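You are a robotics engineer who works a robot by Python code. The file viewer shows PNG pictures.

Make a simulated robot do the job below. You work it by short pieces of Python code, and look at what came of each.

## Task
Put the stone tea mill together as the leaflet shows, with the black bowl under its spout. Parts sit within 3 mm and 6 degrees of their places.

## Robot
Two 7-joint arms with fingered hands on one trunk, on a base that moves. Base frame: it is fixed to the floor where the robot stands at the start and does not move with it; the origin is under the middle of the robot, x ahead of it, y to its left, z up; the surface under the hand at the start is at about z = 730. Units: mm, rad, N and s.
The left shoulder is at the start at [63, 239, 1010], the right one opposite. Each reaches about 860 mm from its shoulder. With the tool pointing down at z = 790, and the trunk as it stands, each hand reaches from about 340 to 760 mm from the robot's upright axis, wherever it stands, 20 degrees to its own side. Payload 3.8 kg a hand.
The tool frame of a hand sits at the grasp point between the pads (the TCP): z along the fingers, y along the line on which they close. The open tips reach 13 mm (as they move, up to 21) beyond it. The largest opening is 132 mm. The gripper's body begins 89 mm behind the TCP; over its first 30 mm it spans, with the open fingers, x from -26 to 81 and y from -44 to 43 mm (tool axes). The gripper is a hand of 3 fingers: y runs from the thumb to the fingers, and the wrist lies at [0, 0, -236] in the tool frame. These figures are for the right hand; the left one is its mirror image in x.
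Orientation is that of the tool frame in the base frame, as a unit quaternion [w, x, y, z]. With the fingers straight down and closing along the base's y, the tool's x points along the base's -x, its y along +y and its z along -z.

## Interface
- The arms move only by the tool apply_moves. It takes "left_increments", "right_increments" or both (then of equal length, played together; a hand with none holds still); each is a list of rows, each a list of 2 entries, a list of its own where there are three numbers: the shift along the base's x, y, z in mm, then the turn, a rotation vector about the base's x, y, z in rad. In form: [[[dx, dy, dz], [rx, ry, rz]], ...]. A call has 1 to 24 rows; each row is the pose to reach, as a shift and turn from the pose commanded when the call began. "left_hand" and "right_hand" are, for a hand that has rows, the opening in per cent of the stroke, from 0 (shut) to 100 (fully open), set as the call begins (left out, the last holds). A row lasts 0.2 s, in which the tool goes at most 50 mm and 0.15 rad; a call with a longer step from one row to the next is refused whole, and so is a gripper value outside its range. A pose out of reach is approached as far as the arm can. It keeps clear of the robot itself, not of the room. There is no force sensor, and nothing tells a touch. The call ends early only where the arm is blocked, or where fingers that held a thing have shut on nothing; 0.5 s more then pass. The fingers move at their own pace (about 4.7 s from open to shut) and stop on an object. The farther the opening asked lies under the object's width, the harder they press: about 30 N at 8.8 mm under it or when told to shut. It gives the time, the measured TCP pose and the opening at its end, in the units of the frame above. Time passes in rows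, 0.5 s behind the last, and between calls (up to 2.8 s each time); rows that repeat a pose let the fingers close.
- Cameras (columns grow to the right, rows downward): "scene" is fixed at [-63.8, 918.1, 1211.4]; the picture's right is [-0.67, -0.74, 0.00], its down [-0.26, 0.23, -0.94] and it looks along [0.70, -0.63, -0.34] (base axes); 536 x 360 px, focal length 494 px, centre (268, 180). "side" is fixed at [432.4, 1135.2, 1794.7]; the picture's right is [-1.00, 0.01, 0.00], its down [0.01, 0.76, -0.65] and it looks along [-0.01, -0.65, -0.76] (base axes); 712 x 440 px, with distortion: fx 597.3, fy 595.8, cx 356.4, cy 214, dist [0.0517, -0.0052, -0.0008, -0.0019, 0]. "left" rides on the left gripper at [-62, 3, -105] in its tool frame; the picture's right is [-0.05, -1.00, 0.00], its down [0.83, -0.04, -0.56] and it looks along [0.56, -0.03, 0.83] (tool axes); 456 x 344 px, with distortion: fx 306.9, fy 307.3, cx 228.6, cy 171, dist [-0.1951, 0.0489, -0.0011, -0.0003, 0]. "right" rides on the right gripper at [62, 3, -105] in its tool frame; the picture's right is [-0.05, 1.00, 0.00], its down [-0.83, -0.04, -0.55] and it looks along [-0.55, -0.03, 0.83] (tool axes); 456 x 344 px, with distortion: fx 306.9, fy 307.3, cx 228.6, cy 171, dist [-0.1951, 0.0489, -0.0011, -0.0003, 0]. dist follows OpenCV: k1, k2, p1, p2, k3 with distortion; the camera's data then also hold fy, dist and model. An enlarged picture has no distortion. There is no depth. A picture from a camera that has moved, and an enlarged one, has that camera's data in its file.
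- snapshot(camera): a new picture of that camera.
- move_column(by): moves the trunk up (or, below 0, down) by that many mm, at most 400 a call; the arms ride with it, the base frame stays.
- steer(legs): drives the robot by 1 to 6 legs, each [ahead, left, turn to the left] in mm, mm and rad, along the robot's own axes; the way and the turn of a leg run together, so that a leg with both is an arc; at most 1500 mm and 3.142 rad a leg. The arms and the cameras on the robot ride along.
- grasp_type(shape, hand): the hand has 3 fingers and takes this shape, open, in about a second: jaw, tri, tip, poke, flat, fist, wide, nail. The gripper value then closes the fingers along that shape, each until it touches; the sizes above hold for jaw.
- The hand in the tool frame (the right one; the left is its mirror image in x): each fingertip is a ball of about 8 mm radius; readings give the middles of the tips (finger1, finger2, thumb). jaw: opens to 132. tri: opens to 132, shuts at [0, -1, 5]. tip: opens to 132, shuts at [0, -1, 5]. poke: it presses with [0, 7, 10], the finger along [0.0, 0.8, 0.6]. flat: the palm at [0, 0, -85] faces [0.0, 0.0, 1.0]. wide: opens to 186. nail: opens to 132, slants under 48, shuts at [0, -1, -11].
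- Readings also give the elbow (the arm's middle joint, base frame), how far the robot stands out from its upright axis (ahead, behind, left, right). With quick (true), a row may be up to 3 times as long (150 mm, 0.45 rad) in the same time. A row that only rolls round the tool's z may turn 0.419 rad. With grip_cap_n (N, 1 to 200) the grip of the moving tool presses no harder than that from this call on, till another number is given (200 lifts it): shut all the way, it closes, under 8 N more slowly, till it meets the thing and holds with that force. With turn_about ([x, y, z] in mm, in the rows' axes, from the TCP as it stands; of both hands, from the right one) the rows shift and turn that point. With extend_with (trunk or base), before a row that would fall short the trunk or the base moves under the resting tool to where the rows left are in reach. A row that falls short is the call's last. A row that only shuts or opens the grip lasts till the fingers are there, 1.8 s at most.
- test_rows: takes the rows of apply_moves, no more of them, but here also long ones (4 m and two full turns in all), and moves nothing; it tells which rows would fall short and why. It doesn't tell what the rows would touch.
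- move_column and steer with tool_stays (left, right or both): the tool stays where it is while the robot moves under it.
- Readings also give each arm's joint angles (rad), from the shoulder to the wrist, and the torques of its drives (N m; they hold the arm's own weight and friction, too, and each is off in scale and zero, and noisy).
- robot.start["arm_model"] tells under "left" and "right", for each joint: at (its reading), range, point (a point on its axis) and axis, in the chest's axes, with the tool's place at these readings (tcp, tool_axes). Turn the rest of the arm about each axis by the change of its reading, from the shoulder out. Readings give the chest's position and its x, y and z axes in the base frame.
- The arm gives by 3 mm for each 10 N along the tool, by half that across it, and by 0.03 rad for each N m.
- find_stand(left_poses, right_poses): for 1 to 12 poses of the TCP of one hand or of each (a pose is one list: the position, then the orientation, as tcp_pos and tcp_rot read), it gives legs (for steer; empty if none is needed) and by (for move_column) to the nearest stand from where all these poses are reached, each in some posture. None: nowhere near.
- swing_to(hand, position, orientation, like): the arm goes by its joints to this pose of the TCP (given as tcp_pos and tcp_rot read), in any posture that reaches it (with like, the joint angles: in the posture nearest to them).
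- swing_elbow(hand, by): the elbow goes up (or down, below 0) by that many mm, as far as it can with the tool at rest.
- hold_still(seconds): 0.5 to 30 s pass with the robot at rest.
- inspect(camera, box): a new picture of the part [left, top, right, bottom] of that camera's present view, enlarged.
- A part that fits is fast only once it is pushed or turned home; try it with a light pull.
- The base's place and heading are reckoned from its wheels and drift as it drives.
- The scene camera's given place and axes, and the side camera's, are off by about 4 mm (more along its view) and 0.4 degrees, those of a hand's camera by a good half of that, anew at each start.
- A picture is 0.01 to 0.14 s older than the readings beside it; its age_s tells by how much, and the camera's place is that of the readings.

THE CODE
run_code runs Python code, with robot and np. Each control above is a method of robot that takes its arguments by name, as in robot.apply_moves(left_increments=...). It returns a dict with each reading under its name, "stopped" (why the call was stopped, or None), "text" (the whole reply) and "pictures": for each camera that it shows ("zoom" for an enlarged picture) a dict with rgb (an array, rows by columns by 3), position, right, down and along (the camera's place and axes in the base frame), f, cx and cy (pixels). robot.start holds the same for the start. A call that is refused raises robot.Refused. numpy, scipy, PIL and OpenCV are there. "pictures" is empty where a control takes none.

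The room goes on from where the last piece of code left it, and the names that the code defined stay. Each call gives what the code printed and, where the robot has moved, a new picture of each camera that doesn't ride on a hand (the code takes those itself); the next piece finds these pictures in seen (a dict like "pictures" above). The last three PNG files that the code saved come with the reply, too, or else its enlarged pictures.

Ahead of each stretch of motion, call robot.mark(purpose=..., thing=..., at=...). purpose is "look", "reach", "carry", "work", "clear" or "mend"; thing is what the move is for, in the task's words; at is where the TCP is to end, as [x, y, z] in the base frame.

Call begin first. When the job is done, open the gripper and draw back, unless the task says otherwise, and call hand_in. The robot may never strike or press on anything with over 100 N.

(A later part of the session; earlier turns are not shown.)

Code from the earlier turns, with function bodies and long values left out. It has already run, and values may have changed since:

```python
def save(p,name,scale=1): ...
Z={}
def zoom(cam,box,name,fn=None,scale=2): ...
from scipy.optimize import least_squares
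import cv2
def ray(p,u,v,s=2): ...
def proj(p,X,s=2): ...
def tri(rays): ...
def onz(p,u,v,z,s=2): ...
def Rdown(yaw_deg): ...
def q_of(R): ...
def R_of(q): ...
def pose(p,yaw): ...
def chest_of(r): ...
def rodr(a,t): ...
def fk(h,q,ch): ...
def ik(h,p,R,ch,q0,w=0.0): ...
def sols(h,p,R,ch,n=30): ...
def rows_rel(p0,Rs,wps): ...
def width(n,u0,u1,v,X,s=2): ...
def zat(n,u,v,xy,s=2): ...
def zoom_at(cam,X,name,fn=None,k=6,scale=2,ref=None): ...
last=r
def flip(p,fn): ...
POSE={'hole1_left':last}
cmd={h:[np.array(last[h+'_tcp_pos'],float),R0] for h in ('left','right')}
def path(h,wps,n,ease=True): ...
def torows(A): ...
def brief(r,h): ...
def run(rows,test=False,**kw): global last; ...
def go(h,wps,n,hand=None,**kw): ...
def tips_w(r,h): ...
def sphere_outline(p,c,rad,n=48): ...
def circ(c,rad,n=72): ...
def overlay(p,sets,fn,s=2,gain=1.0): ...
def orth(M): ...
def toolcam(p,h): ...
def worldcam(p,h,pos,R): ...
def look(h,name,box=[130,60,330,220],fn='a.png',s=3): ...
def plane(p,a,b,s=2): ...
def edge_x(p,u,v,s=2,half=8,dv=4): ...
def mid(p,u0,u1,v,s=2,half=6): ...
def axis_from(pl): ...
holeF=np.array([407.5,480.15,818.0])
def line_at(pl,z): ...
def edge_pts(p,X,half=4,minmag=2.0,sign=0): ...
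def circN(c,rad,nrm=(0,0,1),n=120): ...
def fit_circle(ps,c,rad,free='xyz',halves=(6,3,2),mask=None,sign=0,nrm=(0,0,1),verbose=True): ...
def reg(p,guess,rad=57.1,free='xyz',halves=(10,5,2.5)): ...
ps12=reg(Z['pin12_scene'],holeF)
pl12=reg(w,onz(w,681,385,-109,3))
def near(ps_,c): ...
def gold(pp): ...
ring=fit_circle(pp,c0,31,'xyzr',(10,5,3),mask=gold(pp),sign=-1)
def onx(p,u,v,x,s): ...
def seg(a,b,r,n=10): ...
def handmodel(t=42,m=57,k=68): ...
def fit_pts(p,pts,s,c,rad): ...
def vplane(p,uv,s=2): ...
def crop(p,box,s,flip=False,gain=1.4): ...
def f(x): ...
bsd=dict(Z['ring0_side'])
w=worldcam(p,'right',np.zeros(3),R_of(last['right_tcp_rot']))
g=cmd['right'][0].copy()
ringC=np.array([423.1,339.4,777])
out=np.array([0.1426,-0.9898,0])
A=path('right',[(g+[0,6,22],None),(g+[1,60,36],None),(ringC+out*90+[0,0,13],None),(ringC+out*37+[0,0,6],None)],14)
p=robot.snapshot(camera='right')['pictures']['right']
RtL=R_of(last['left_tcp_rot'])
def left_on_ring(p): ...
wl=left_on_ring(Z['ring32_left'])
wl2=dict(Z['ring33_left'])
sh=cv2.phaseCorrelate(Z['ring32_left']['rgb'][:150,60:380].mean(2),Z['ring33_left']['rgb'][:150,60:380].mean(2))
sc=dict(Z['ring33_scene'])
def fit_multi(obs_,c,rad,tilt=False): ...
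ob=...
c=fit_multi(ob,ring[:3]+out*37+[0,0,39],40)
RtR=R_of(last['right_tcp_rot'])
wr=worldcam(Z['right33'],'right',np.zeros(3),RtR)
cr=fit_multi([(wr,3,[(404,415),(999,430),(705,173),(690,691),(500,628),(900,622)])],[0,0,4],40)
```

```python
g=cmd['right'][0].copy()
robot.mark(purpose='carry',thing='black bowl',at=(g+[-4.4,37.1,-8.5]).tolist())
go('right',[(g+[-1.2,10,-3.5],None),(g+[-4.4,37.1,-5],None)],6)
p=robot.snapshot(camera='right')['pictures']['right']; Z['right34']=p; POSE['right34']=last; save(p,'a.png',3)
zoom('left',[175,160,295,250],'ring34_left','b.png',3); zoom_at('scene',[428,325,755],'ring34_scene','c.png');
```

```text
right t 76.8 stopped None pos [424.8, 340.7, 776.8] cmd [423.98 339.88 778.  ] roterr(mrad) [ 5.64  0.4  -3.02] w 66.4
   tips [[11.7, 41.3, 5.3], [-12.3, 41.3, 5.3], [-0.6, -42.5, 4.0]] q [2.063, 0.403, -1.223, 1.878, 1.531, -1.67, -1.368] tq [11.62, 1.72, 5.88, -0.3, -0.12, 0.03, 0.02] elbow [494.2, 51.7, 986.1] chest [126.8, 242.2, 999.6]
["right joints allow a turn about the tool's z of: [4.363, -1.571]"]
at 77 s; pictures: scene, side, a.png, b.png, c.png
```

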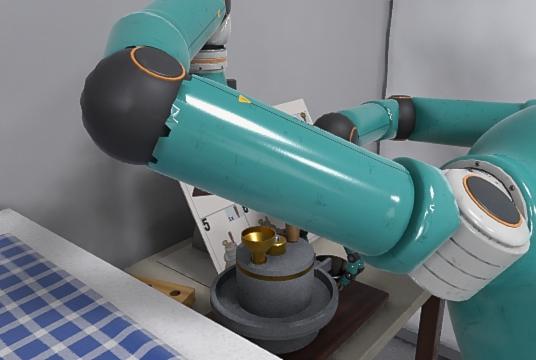

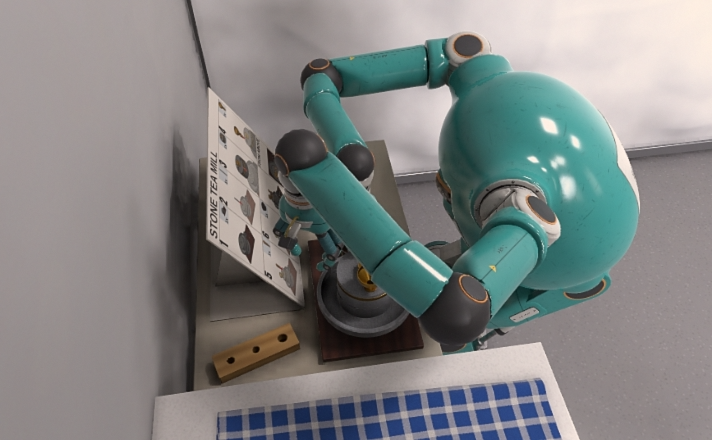

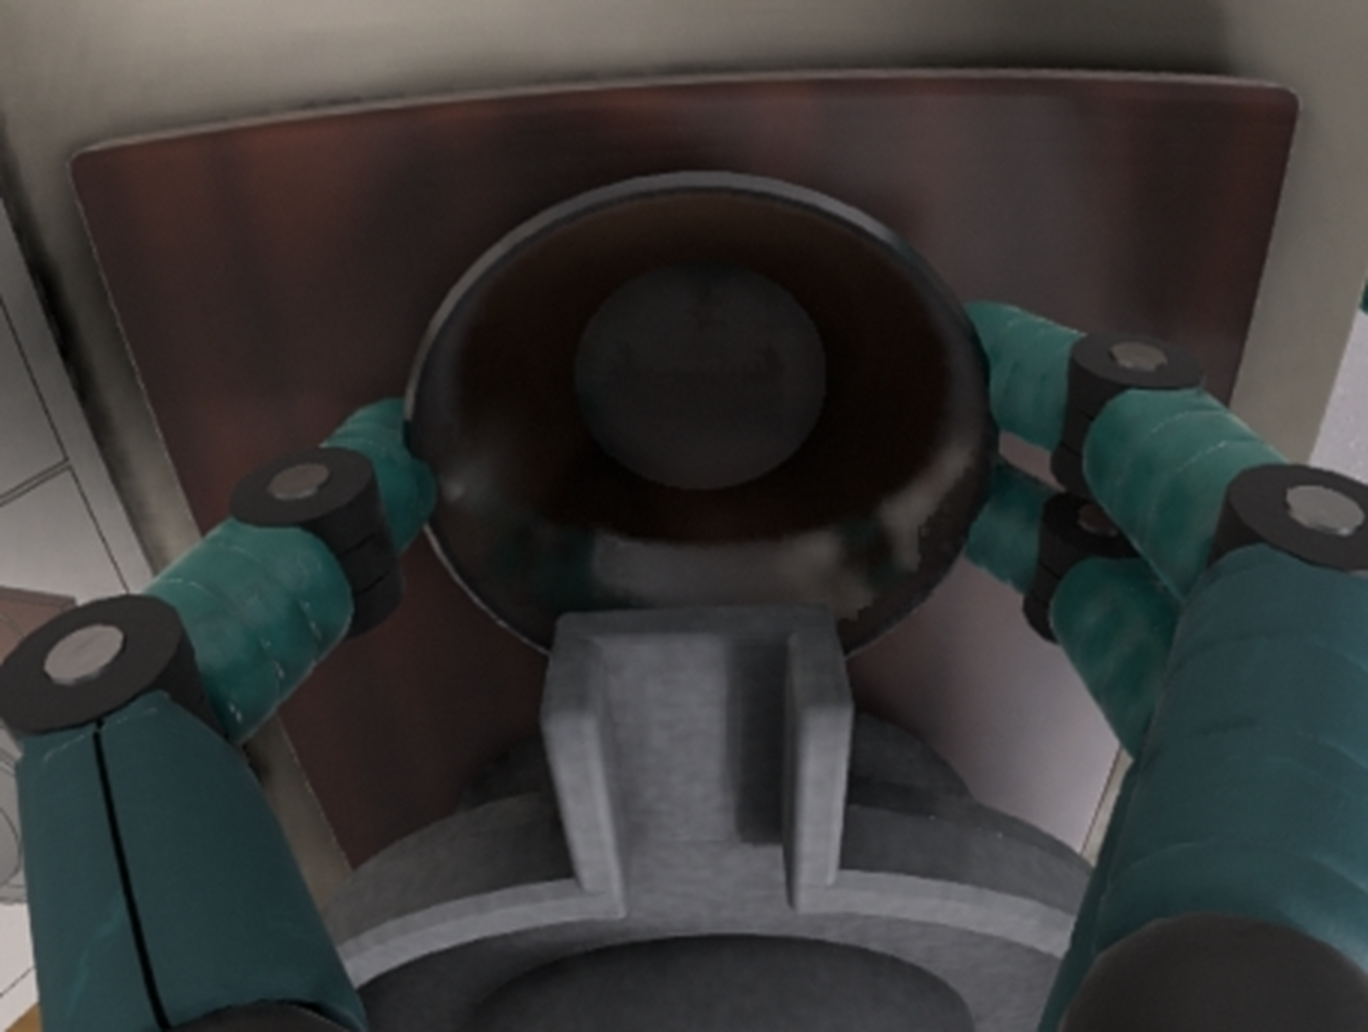

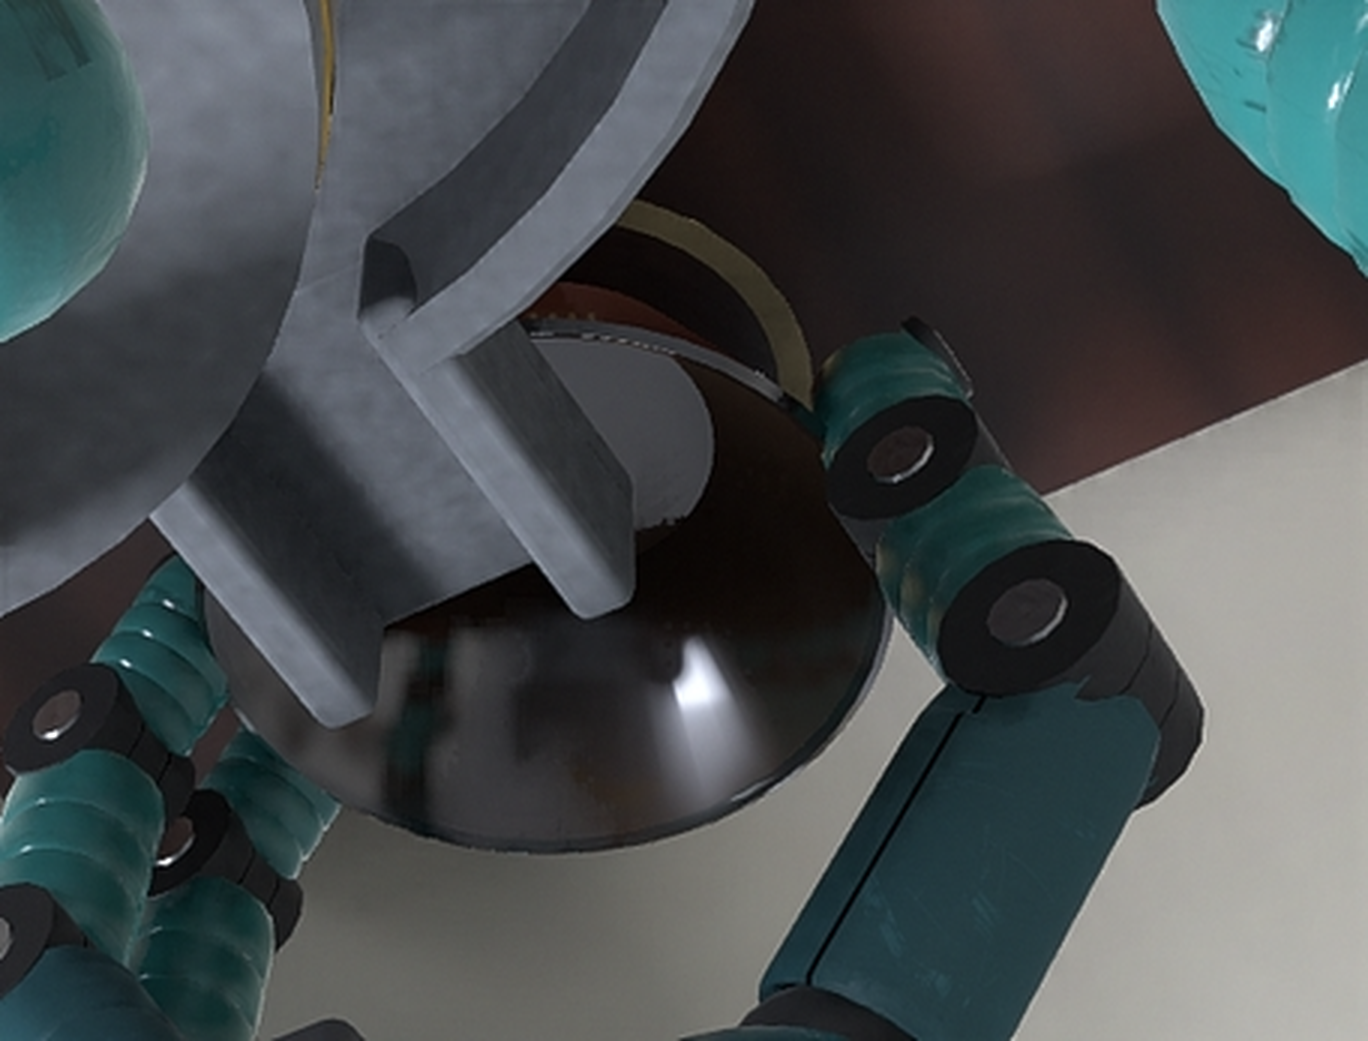

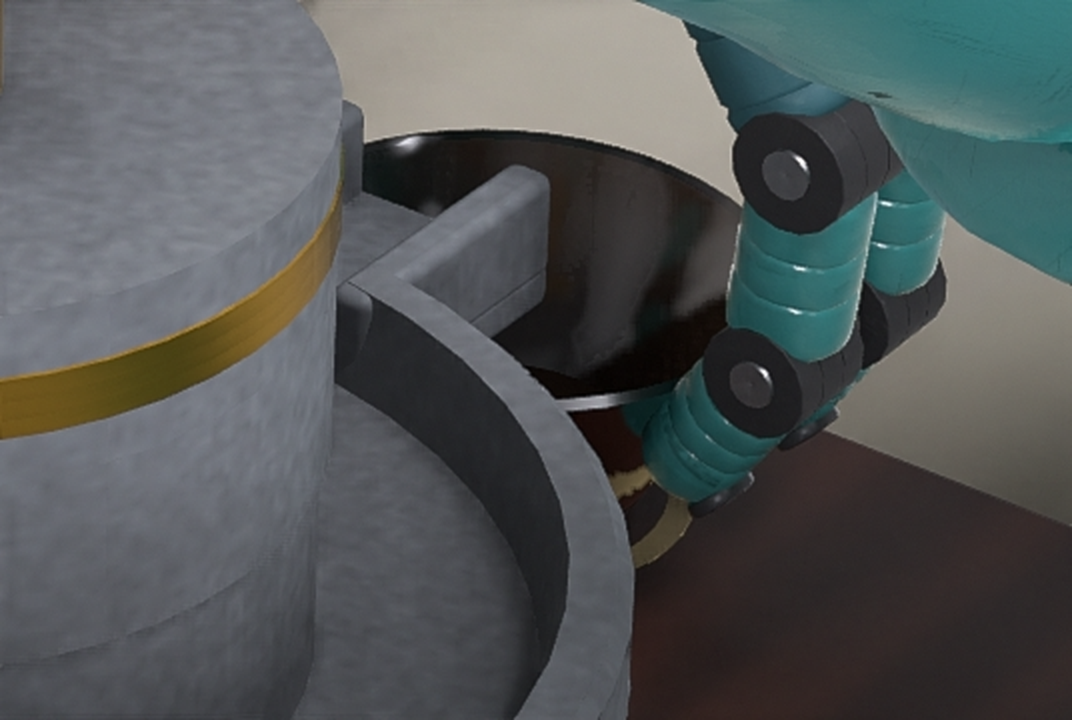

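```python
def left_now(n):
    q=dict(Z[n]); q.update({k:wl[k] for k in ('position','right','down','along')})
    sh=cv2.phaseCorrelate(Z['ring32_left']['rgb'][:100,60:250].mean(2),q['rgb'][:100,60:250].mean(2))[0]; print('shift',sh); q['cx']+=sh[0]; q['cy']+=sh[1]; return q
wl3=left_now('ring34_left'); sc=dict(Z['ring34_scene']); sc['position']=ps12['position'].copy()
ob=[(wl3,3,[(560,317),(700,340),(780,386),(893,615),(860,705),(760,796),(550,853),(400,832),(250,738),(197,600)]),(sc,2,[(380,140),(485,128),(600,141),(700,178),(590,410)])]
for rad in (40,39.7):
    c=fit_multi(ob,ring[:3]+[0,0,35],rad); print('rim - ring',c-ring[:3])
RtR=R_of(last['right_tcp_rot']); wr=worldcam(Z['right34'],'right',np.zeros(3),RtR)
k1=onz(bsd,153,374,ring[2]); k2=onz(bsd,1197,252,ring[2]); print(k1,k2,(k1+k2)/2-ring[:3])
s=least_squares(lambda z:[np.linalg.norm(onz(wr,71,155,z[0],3)-onz(wr,1299,86,z[0],3))-np.linalg.norm(k1-k2)],[-30]); zb=s.x[0]
mid_=(onz(wr,71,155,zb,3)+onz(wr,1299,86,zb,3))/2
cr=fit_multi([(wr,3,[(404,415),(999,430),(705,171),(500,628),(900,622)])],[0,0,4],40)
print('right cam: rim - ring',cr-(mid_-((k1+k2)/2-ring[:3])))
overlay(wl3,[circ(c,39.7),circ(ring[:3],31.1),circ(c-[0,0,32],21.5)],'a.png',3,1.4)
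```

```text
shift (0.22969488893561163, 0.06819493442827707)
  fit [  19.16 -144.18  -43.71] [] [ 0.24  0.83  0.24 -0.23 -0.15 -0.43 -0.24  0.23  0.39 -0.64 -0.75  0.33  0.83  0.74  0.41]
rim - ring [-1.64 -0.22 36.24]
  fit [  19.21 -144.18  -43.59] [] [ 0.6   1.17  0.57  0.01  0.07 -0.23 -0.04  0.45  0.66 -0.32 -0.68  0.39  0.92  0.89  0.93]
rim - ring [-1.59 -0.21 36.35]
[ 125.18 -172.37  -79.94] [ -71.56 -199.75  -79.94] [  6.01 -42.09  -0.  ]
  fit [-0.49 -0.46  5.45] [] [-0.31  0.07  0.14  0.3  -0.19]
right cam: rim - ring [-1.64  1.43 38.78]
at 77 s; pictures: a.png
```

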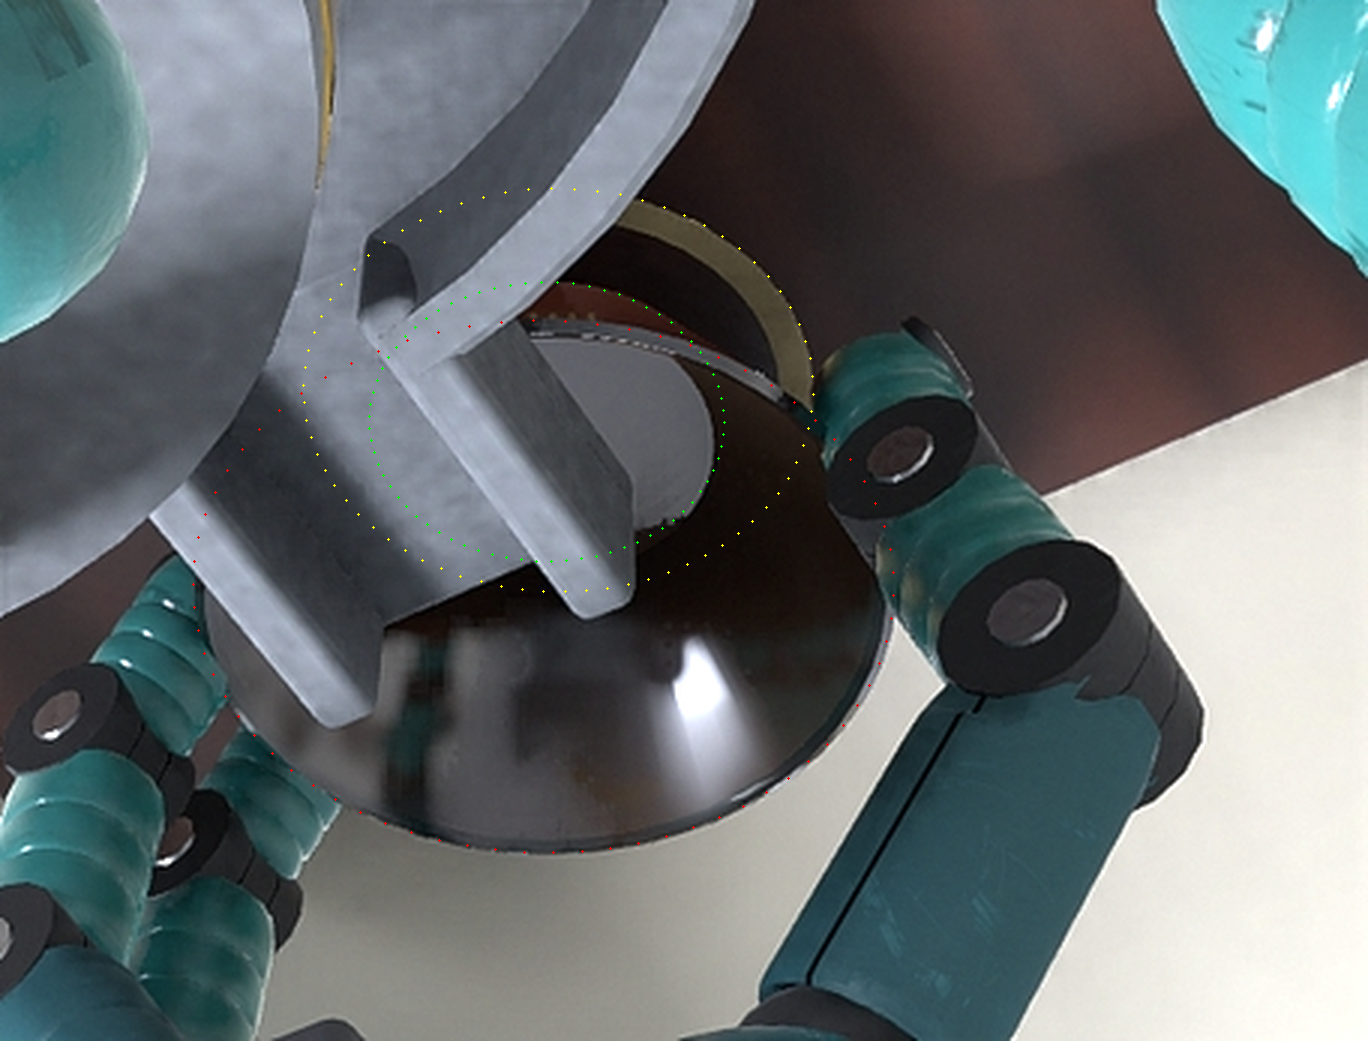

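```python
A=np.array([[1.3,0,-1.5,0,0,0],[1.7,0,-3.3,0,0,0],[1.7,0,-4.8,0,0,0]])
robot.mark(purpose='carry',thing='black bowl',at=(cmd['right'][0]+A[-1,:3]).tolist())
run({'right':A})
p=robot.snapshot(camera='right')['pictures']['right']; Z['right35']=p; POSE['right35']=last
zoom('left',[175,160,295,250],'ring35_left'); zoom_at('scene',[428,325,755],'ring35_scene')
wl4=left_now('ring35_left'); sc=dict(Z['ring35_scene']); sc['position']=ps12['position'].copy()
ideal=[circ(ring[:3]+[0,0,32.3],40),circ(ring[:3],31.1),circ(ring[:3],21.5)]
overlay(wl4,ideal,'a.png',3,1.4); overlay(sc,ideal,'b.png',2,1.3); save(p,'c.png',3)
```

```text
right t 77.7 stopped None pos [425.3, 340.9, 774.0] cmd [425.68 339.88 773.2 ] roterr(mrad) [ 7.15 -0.9  -5.84] w 66.2
   tips [[11.7, 41.3, 5.3], [-12.3, 41.3, 5.3], [-0.6, -42.5, 4.0]] q [2.056, 0.405, -1.229, 1.874, 1.522, -1.665, -1.374] tq [11.35, 1.37, 5.09, -0.06, -0.03, -0.08, -0.11] elbow [494.3, 50.1, 979.1] chest [126.7, 242.1, 999.6]
["right joints allow a turn about the tool's z of: [4.363, -1.571]"]
shift (0.2896992803155314, -0.10579819642844512)
at 78 s; pictures: scene, side, a.png, b.png, c.png
```

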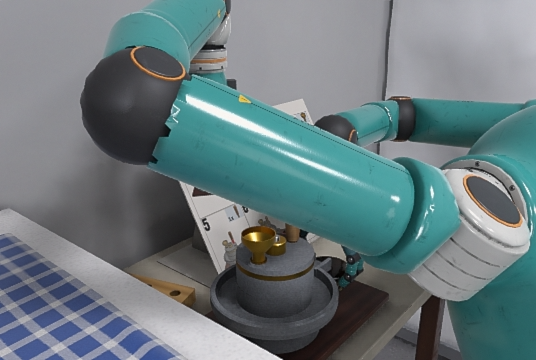

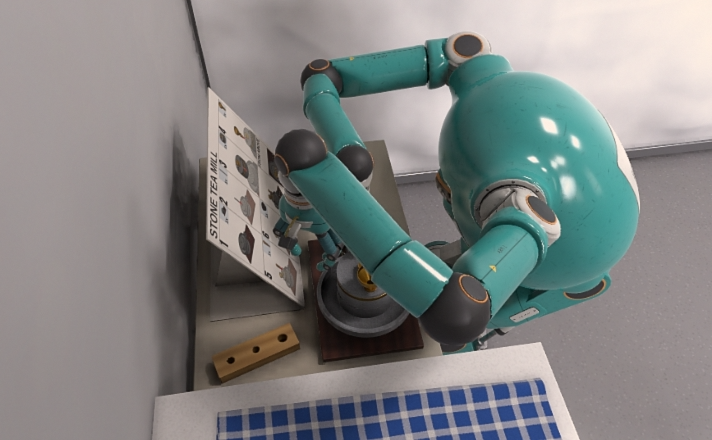

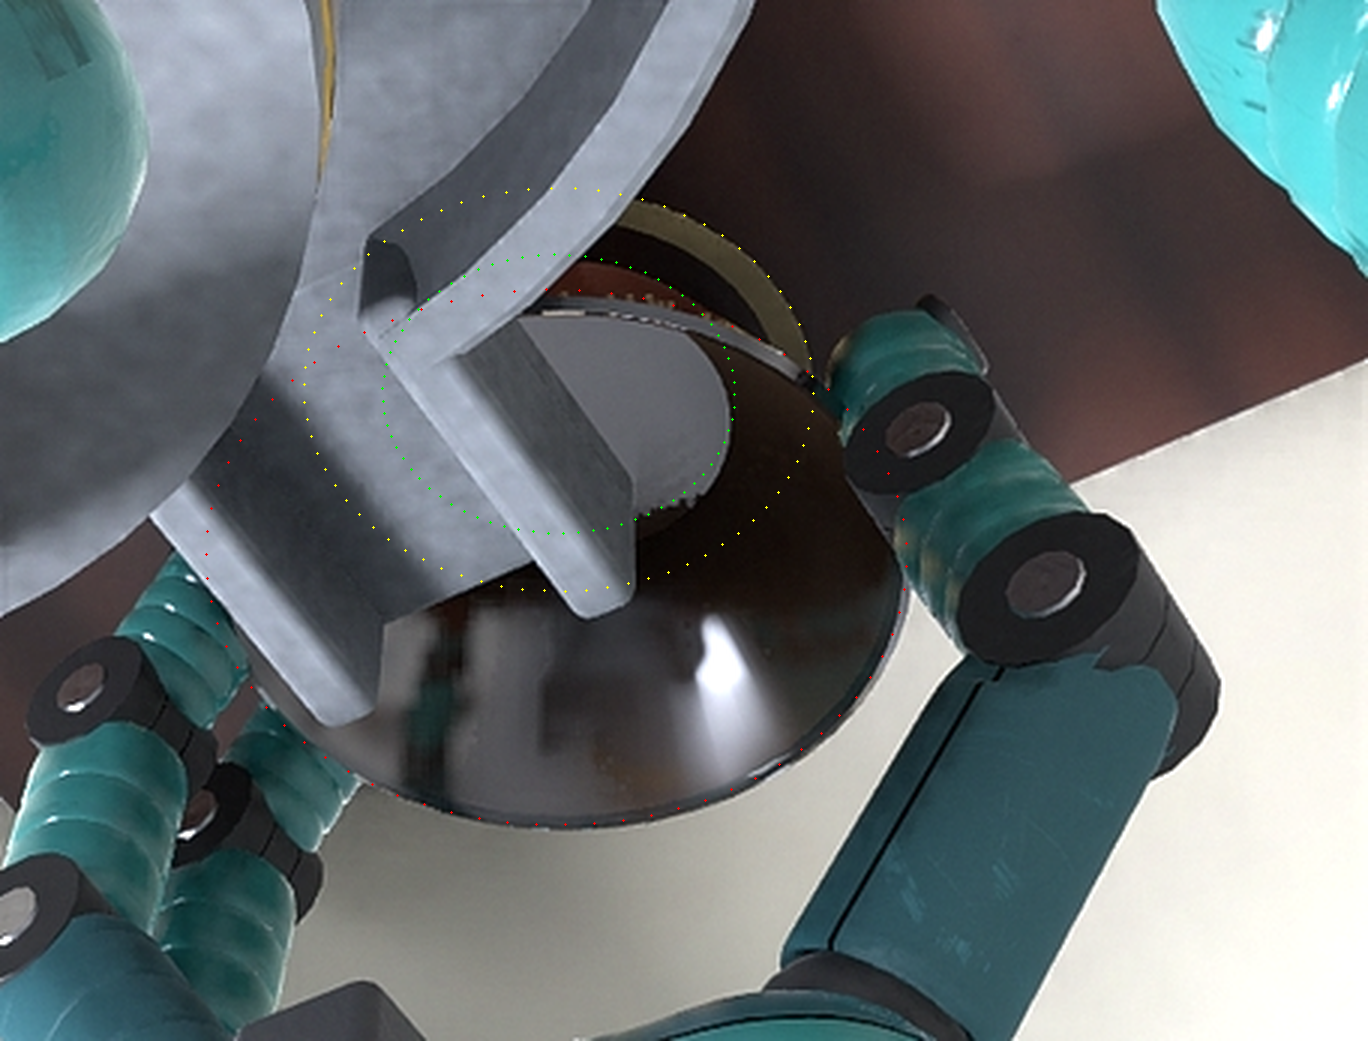

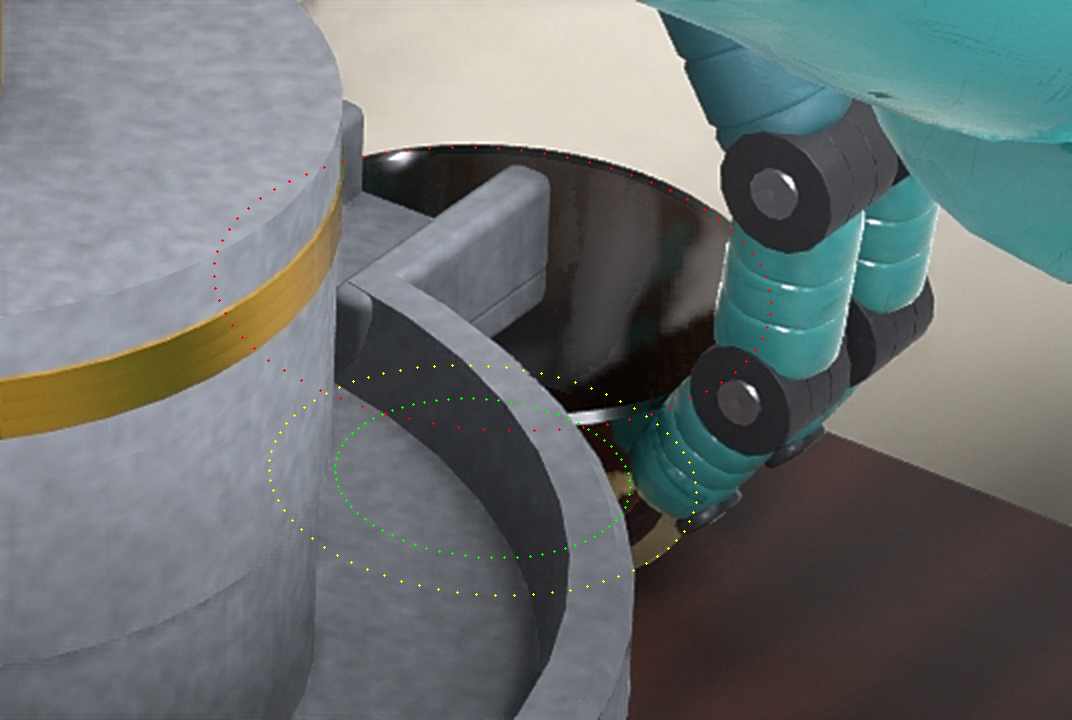

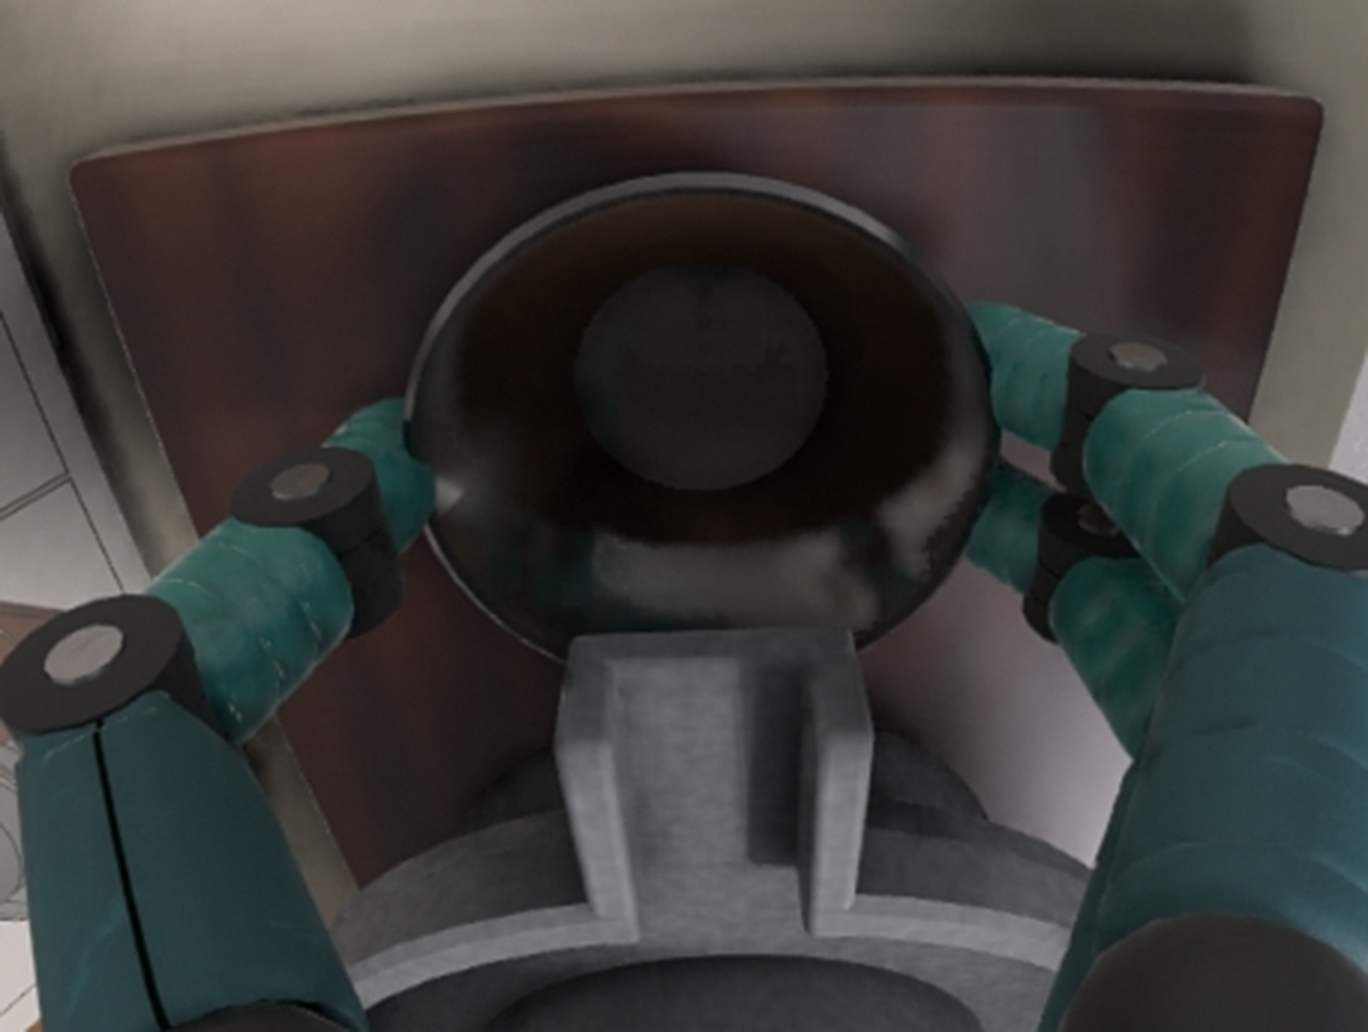

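```python
g=cmd['right'][0].copy(); end=g+out*110+[0,0,130]
robot.mark(purpose='clear',thing='black bowl',at=end.tolist())
run({'right':np.zeros((1,6))},right_hand=76)
A=path('right',[(g+out*8+[0,0,32],None),(end,None)],9)
if last['right_gripper_width']>90 and run({'right':A},test=True):
    run({'right':A},right_hand=100)
p=robot.snapshot(camera='right')['pictures']['right']; Z['right36']=p; POSE['right36']=last
zoom('left',[175,160,295,250],'ring36_left'); zoom_at('scene',[428,325,755],'ring36_scene')
wl4=left_now('ring36_left'); sc=dict(Z['ring36_scene']); sc['position']=ps12['position'].copy()
ideal=[circ(ring[:3]+[0,0,33],40),circ(ring[:3],31.1),circ(ring[:3],21)]
overlay(wl4,ideal,'a.png',3,1.3); overlay(sc,ideal,'b.png',2,1.3); save(p,'c.png',3)
```

```text
right t 79.3 stopped None pos [425.1, 340.9, 773.5] cmd [425.68 339.88 773.2 ] roterr(mrad) [ 5.64  0.4  -3.02] w 97.1
   tips [[11.9, 56.4, 4.6], [-12.0, 57.6, 4.8], [-0.2, -58.9, 3.9]] q [2.056, 0.405, -1.229, 1.874, 1.522, -1.665, -1.375] tq [11.5, 2.16, 5.54, -0.18, 0.0, -0.13, -0.03] elbow [494.3, 50.1, 979.1] chest [126.8, 242.2, 999.6]
["right joints allow a turn about the tool's z of: [4.363, -1.571]"]
every row is in reach
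right t 81.5 stopped None pos [440.1, 230.7, 902.6] cmd [441.36 231.   903.2 ] roterr(mrad) [ 6.95  1.92 -3.02] w 131.5
   tips [[12.0, 73.6, 4.8], [-12.0, 74.1, 4.7], [0.7, -75.3, 4.3]] q [2.257, 0.812, -1.096, 2.066, 1.897, -1.723, -1.475] tq [10.87, 1.52, 5.24, -2.46, 0.01, -0.16, -0.05] elbow [480.2, -59.1, 1083.4] chest [126.7, 242.2, 1000.4]
["right joints allow a turn about the tool's z of: [4.712, -1.571]"]
shift (0.5685476118138837, 0.2892570861005197)
at 82 s; pictures: scene, side, a.png, b.png, c.png
```

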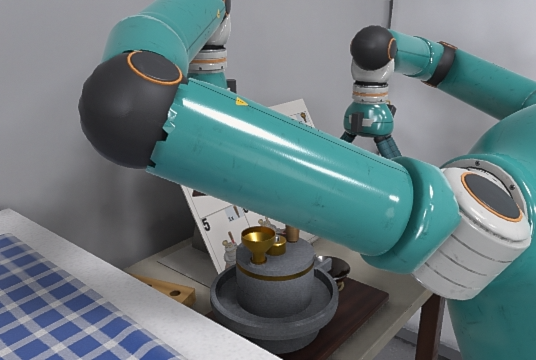

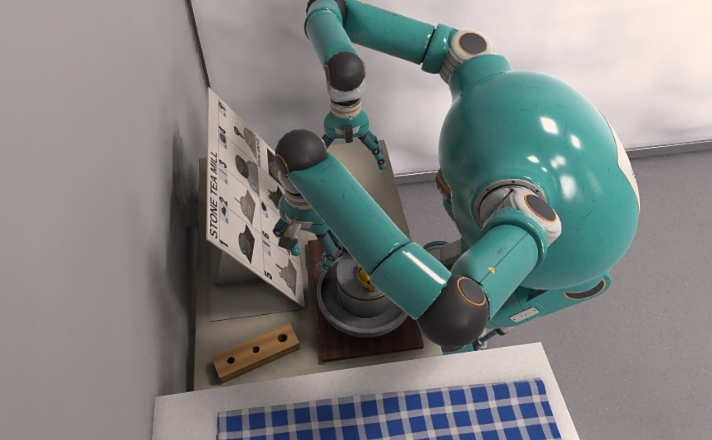

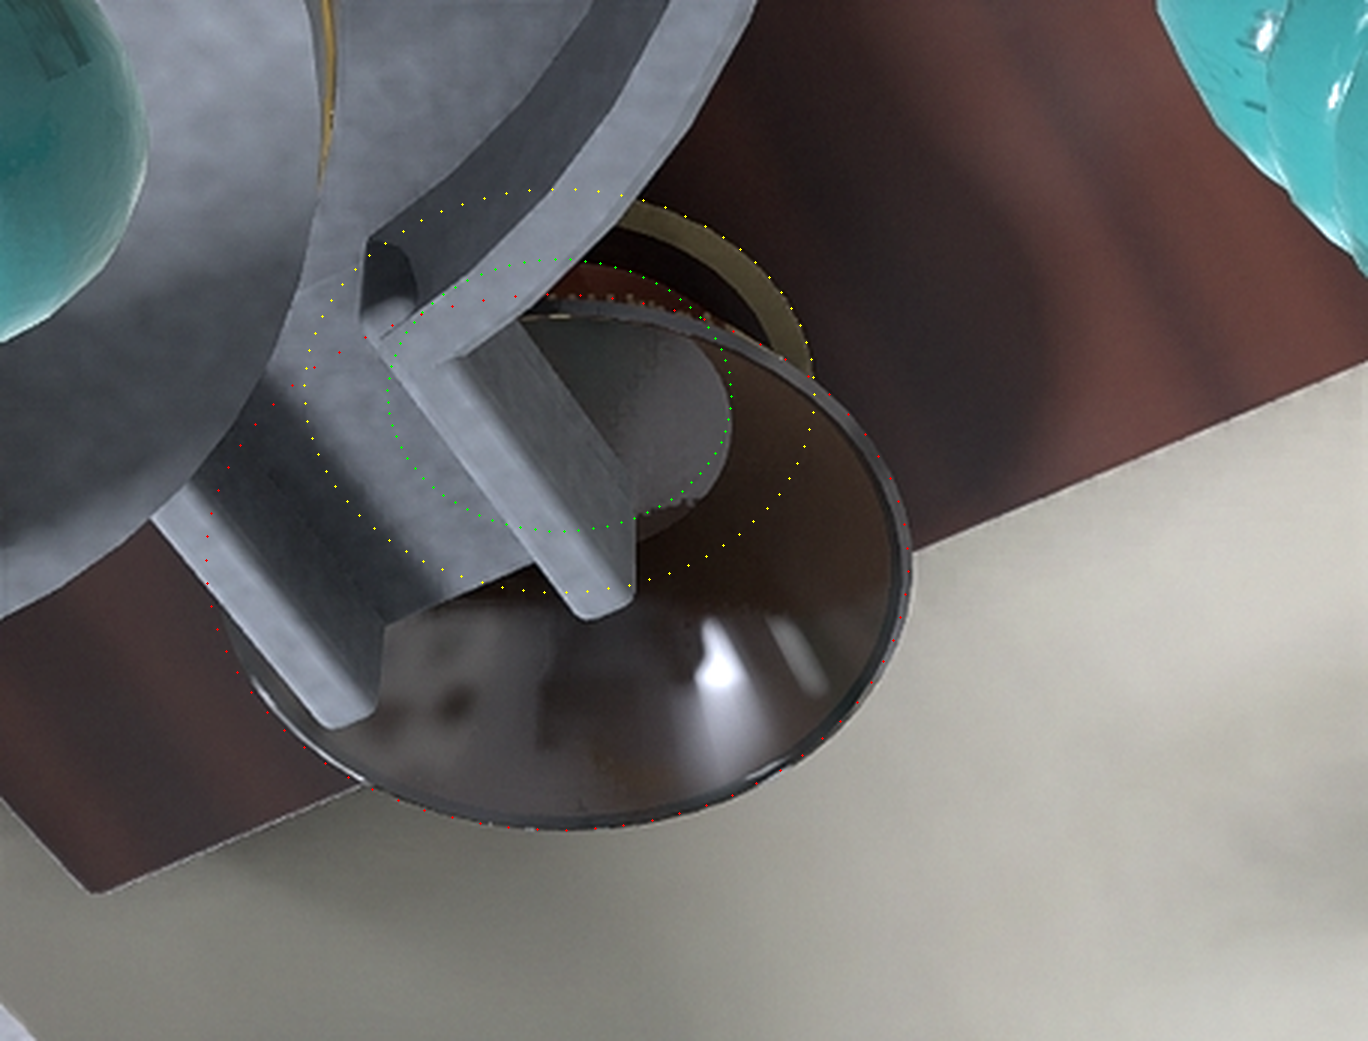

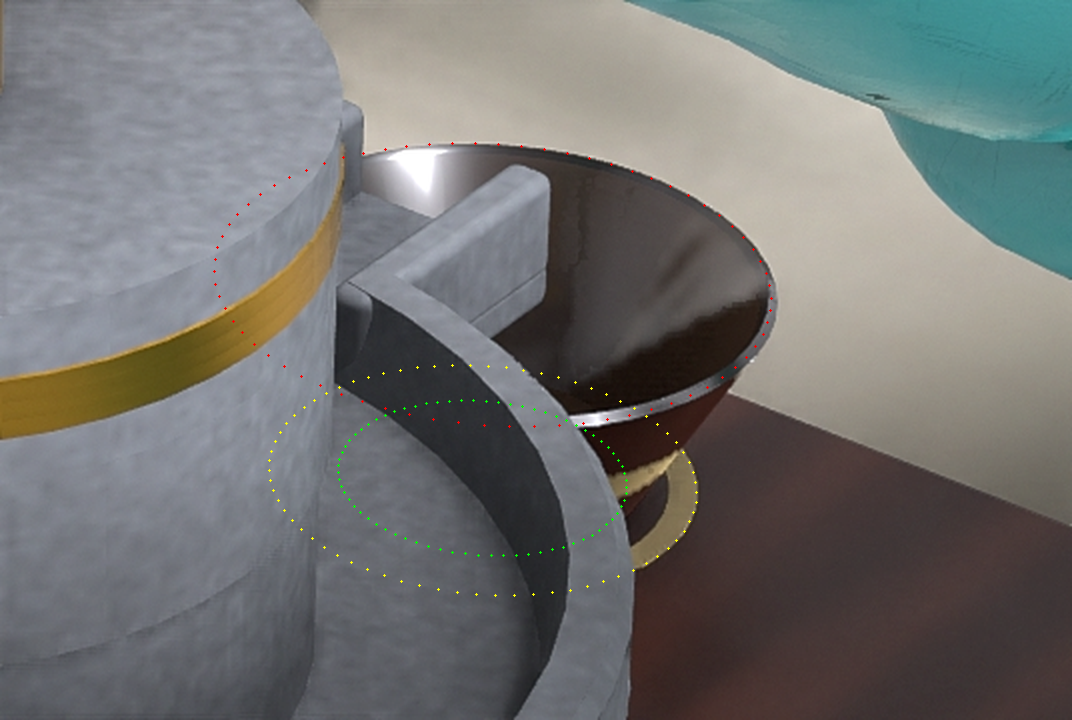

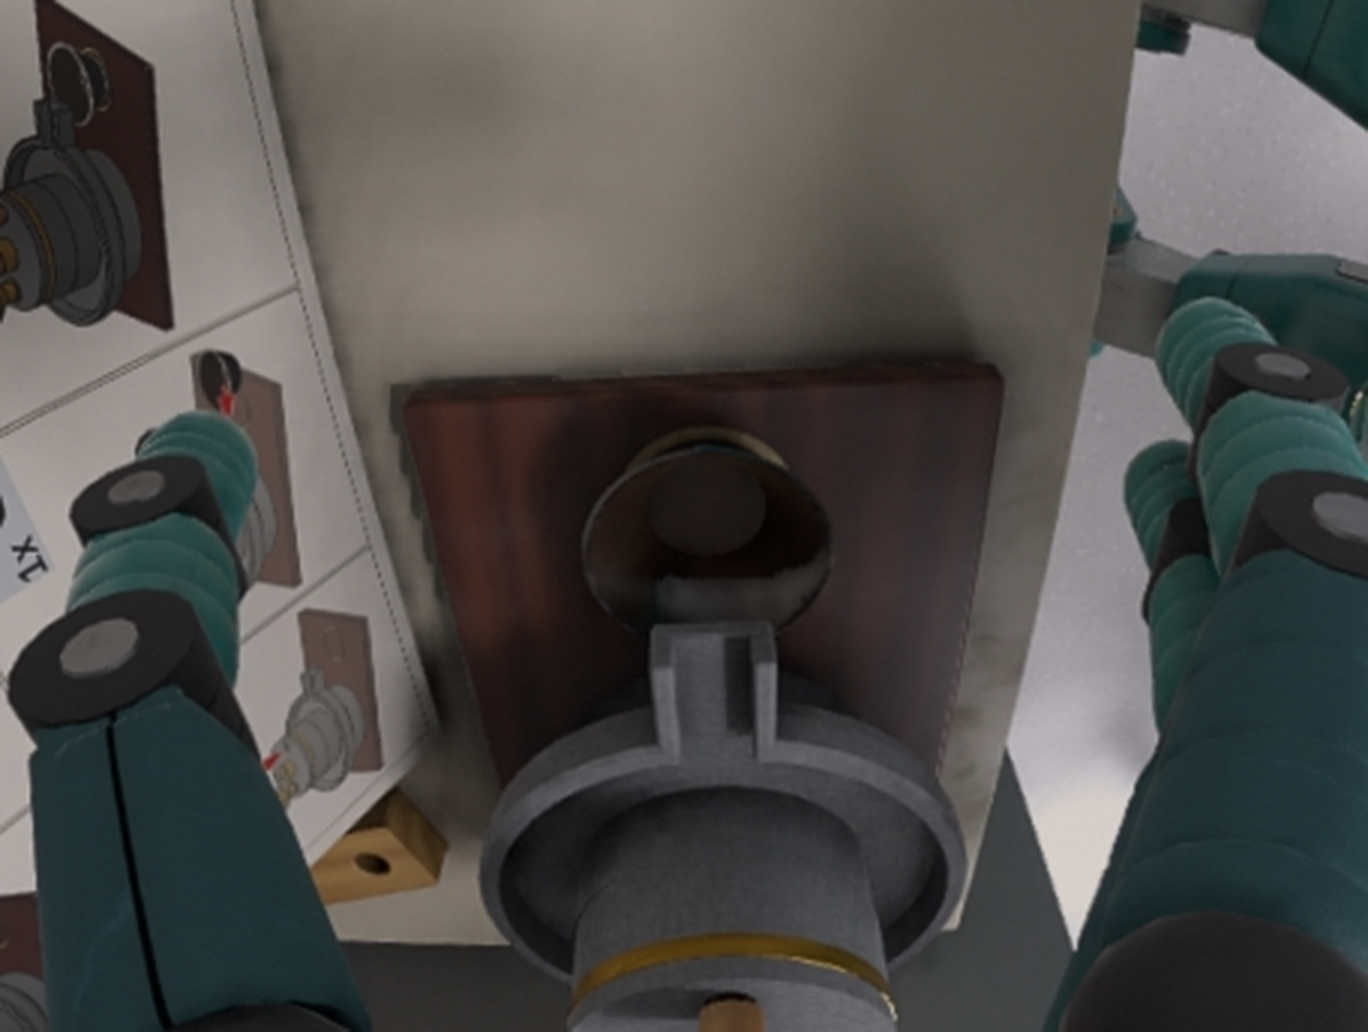

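```python
src=np.float32([[215,222],[756,149],[810,471],[308,548]])
wb=np.linalg.norm(k1-k2); e_=np.linalg.norm(((k1+k2)/2)[:2])
wf=worldcam(Z['left12'],'left',np.zeros(3),R_of(POSE['left12']['left_tcp_rot'])); wf['position']=pl12['position'].copy()
back=onz(wf,458,298,ring[2],3)@(-out); print('board',wb,e_,back)
Hm=cv2.getPerspectiveTransform(src,np.float32([[-back,wb/2],[e_,wb/2],[e_,-wb/2],[-back,-wb/2]]))
for n,uv in (('pin',(451,364)),('funnel',(385,373)),('handle',(524,354)),('bowl',(707,327))): print(n,cv2.perspectiveTransform(np.float32([[uv]]),Hm)[0,0])
zoom_at('scene',holeF+[0,-20,20],'fin_scene','a.png',k=3)
zoom('left',[95,150,270,290],'fin_left','b.png',3)
zoom('right',[180,130,295,220],'fin_right','c.png',3)
q=dict(Z['fin_left']); q.update({k:wl[k] for k in ('position','right','down','along')})
overlay(q,[circ([4.6,-41,50],9.6),circ([4.6,-41,112],12.2)],'b.png',3,1.2)
```

```text
board 198.6386175858885 187.98271030575012 105.5311912402784
pin [-1.64 -0.17]
funnel [-38.33   0.15]
handle [39.27 -0.5 ]
bowl [143.52  -0.16]
at 82 s; pictures: a.png, c.png, b.png
```

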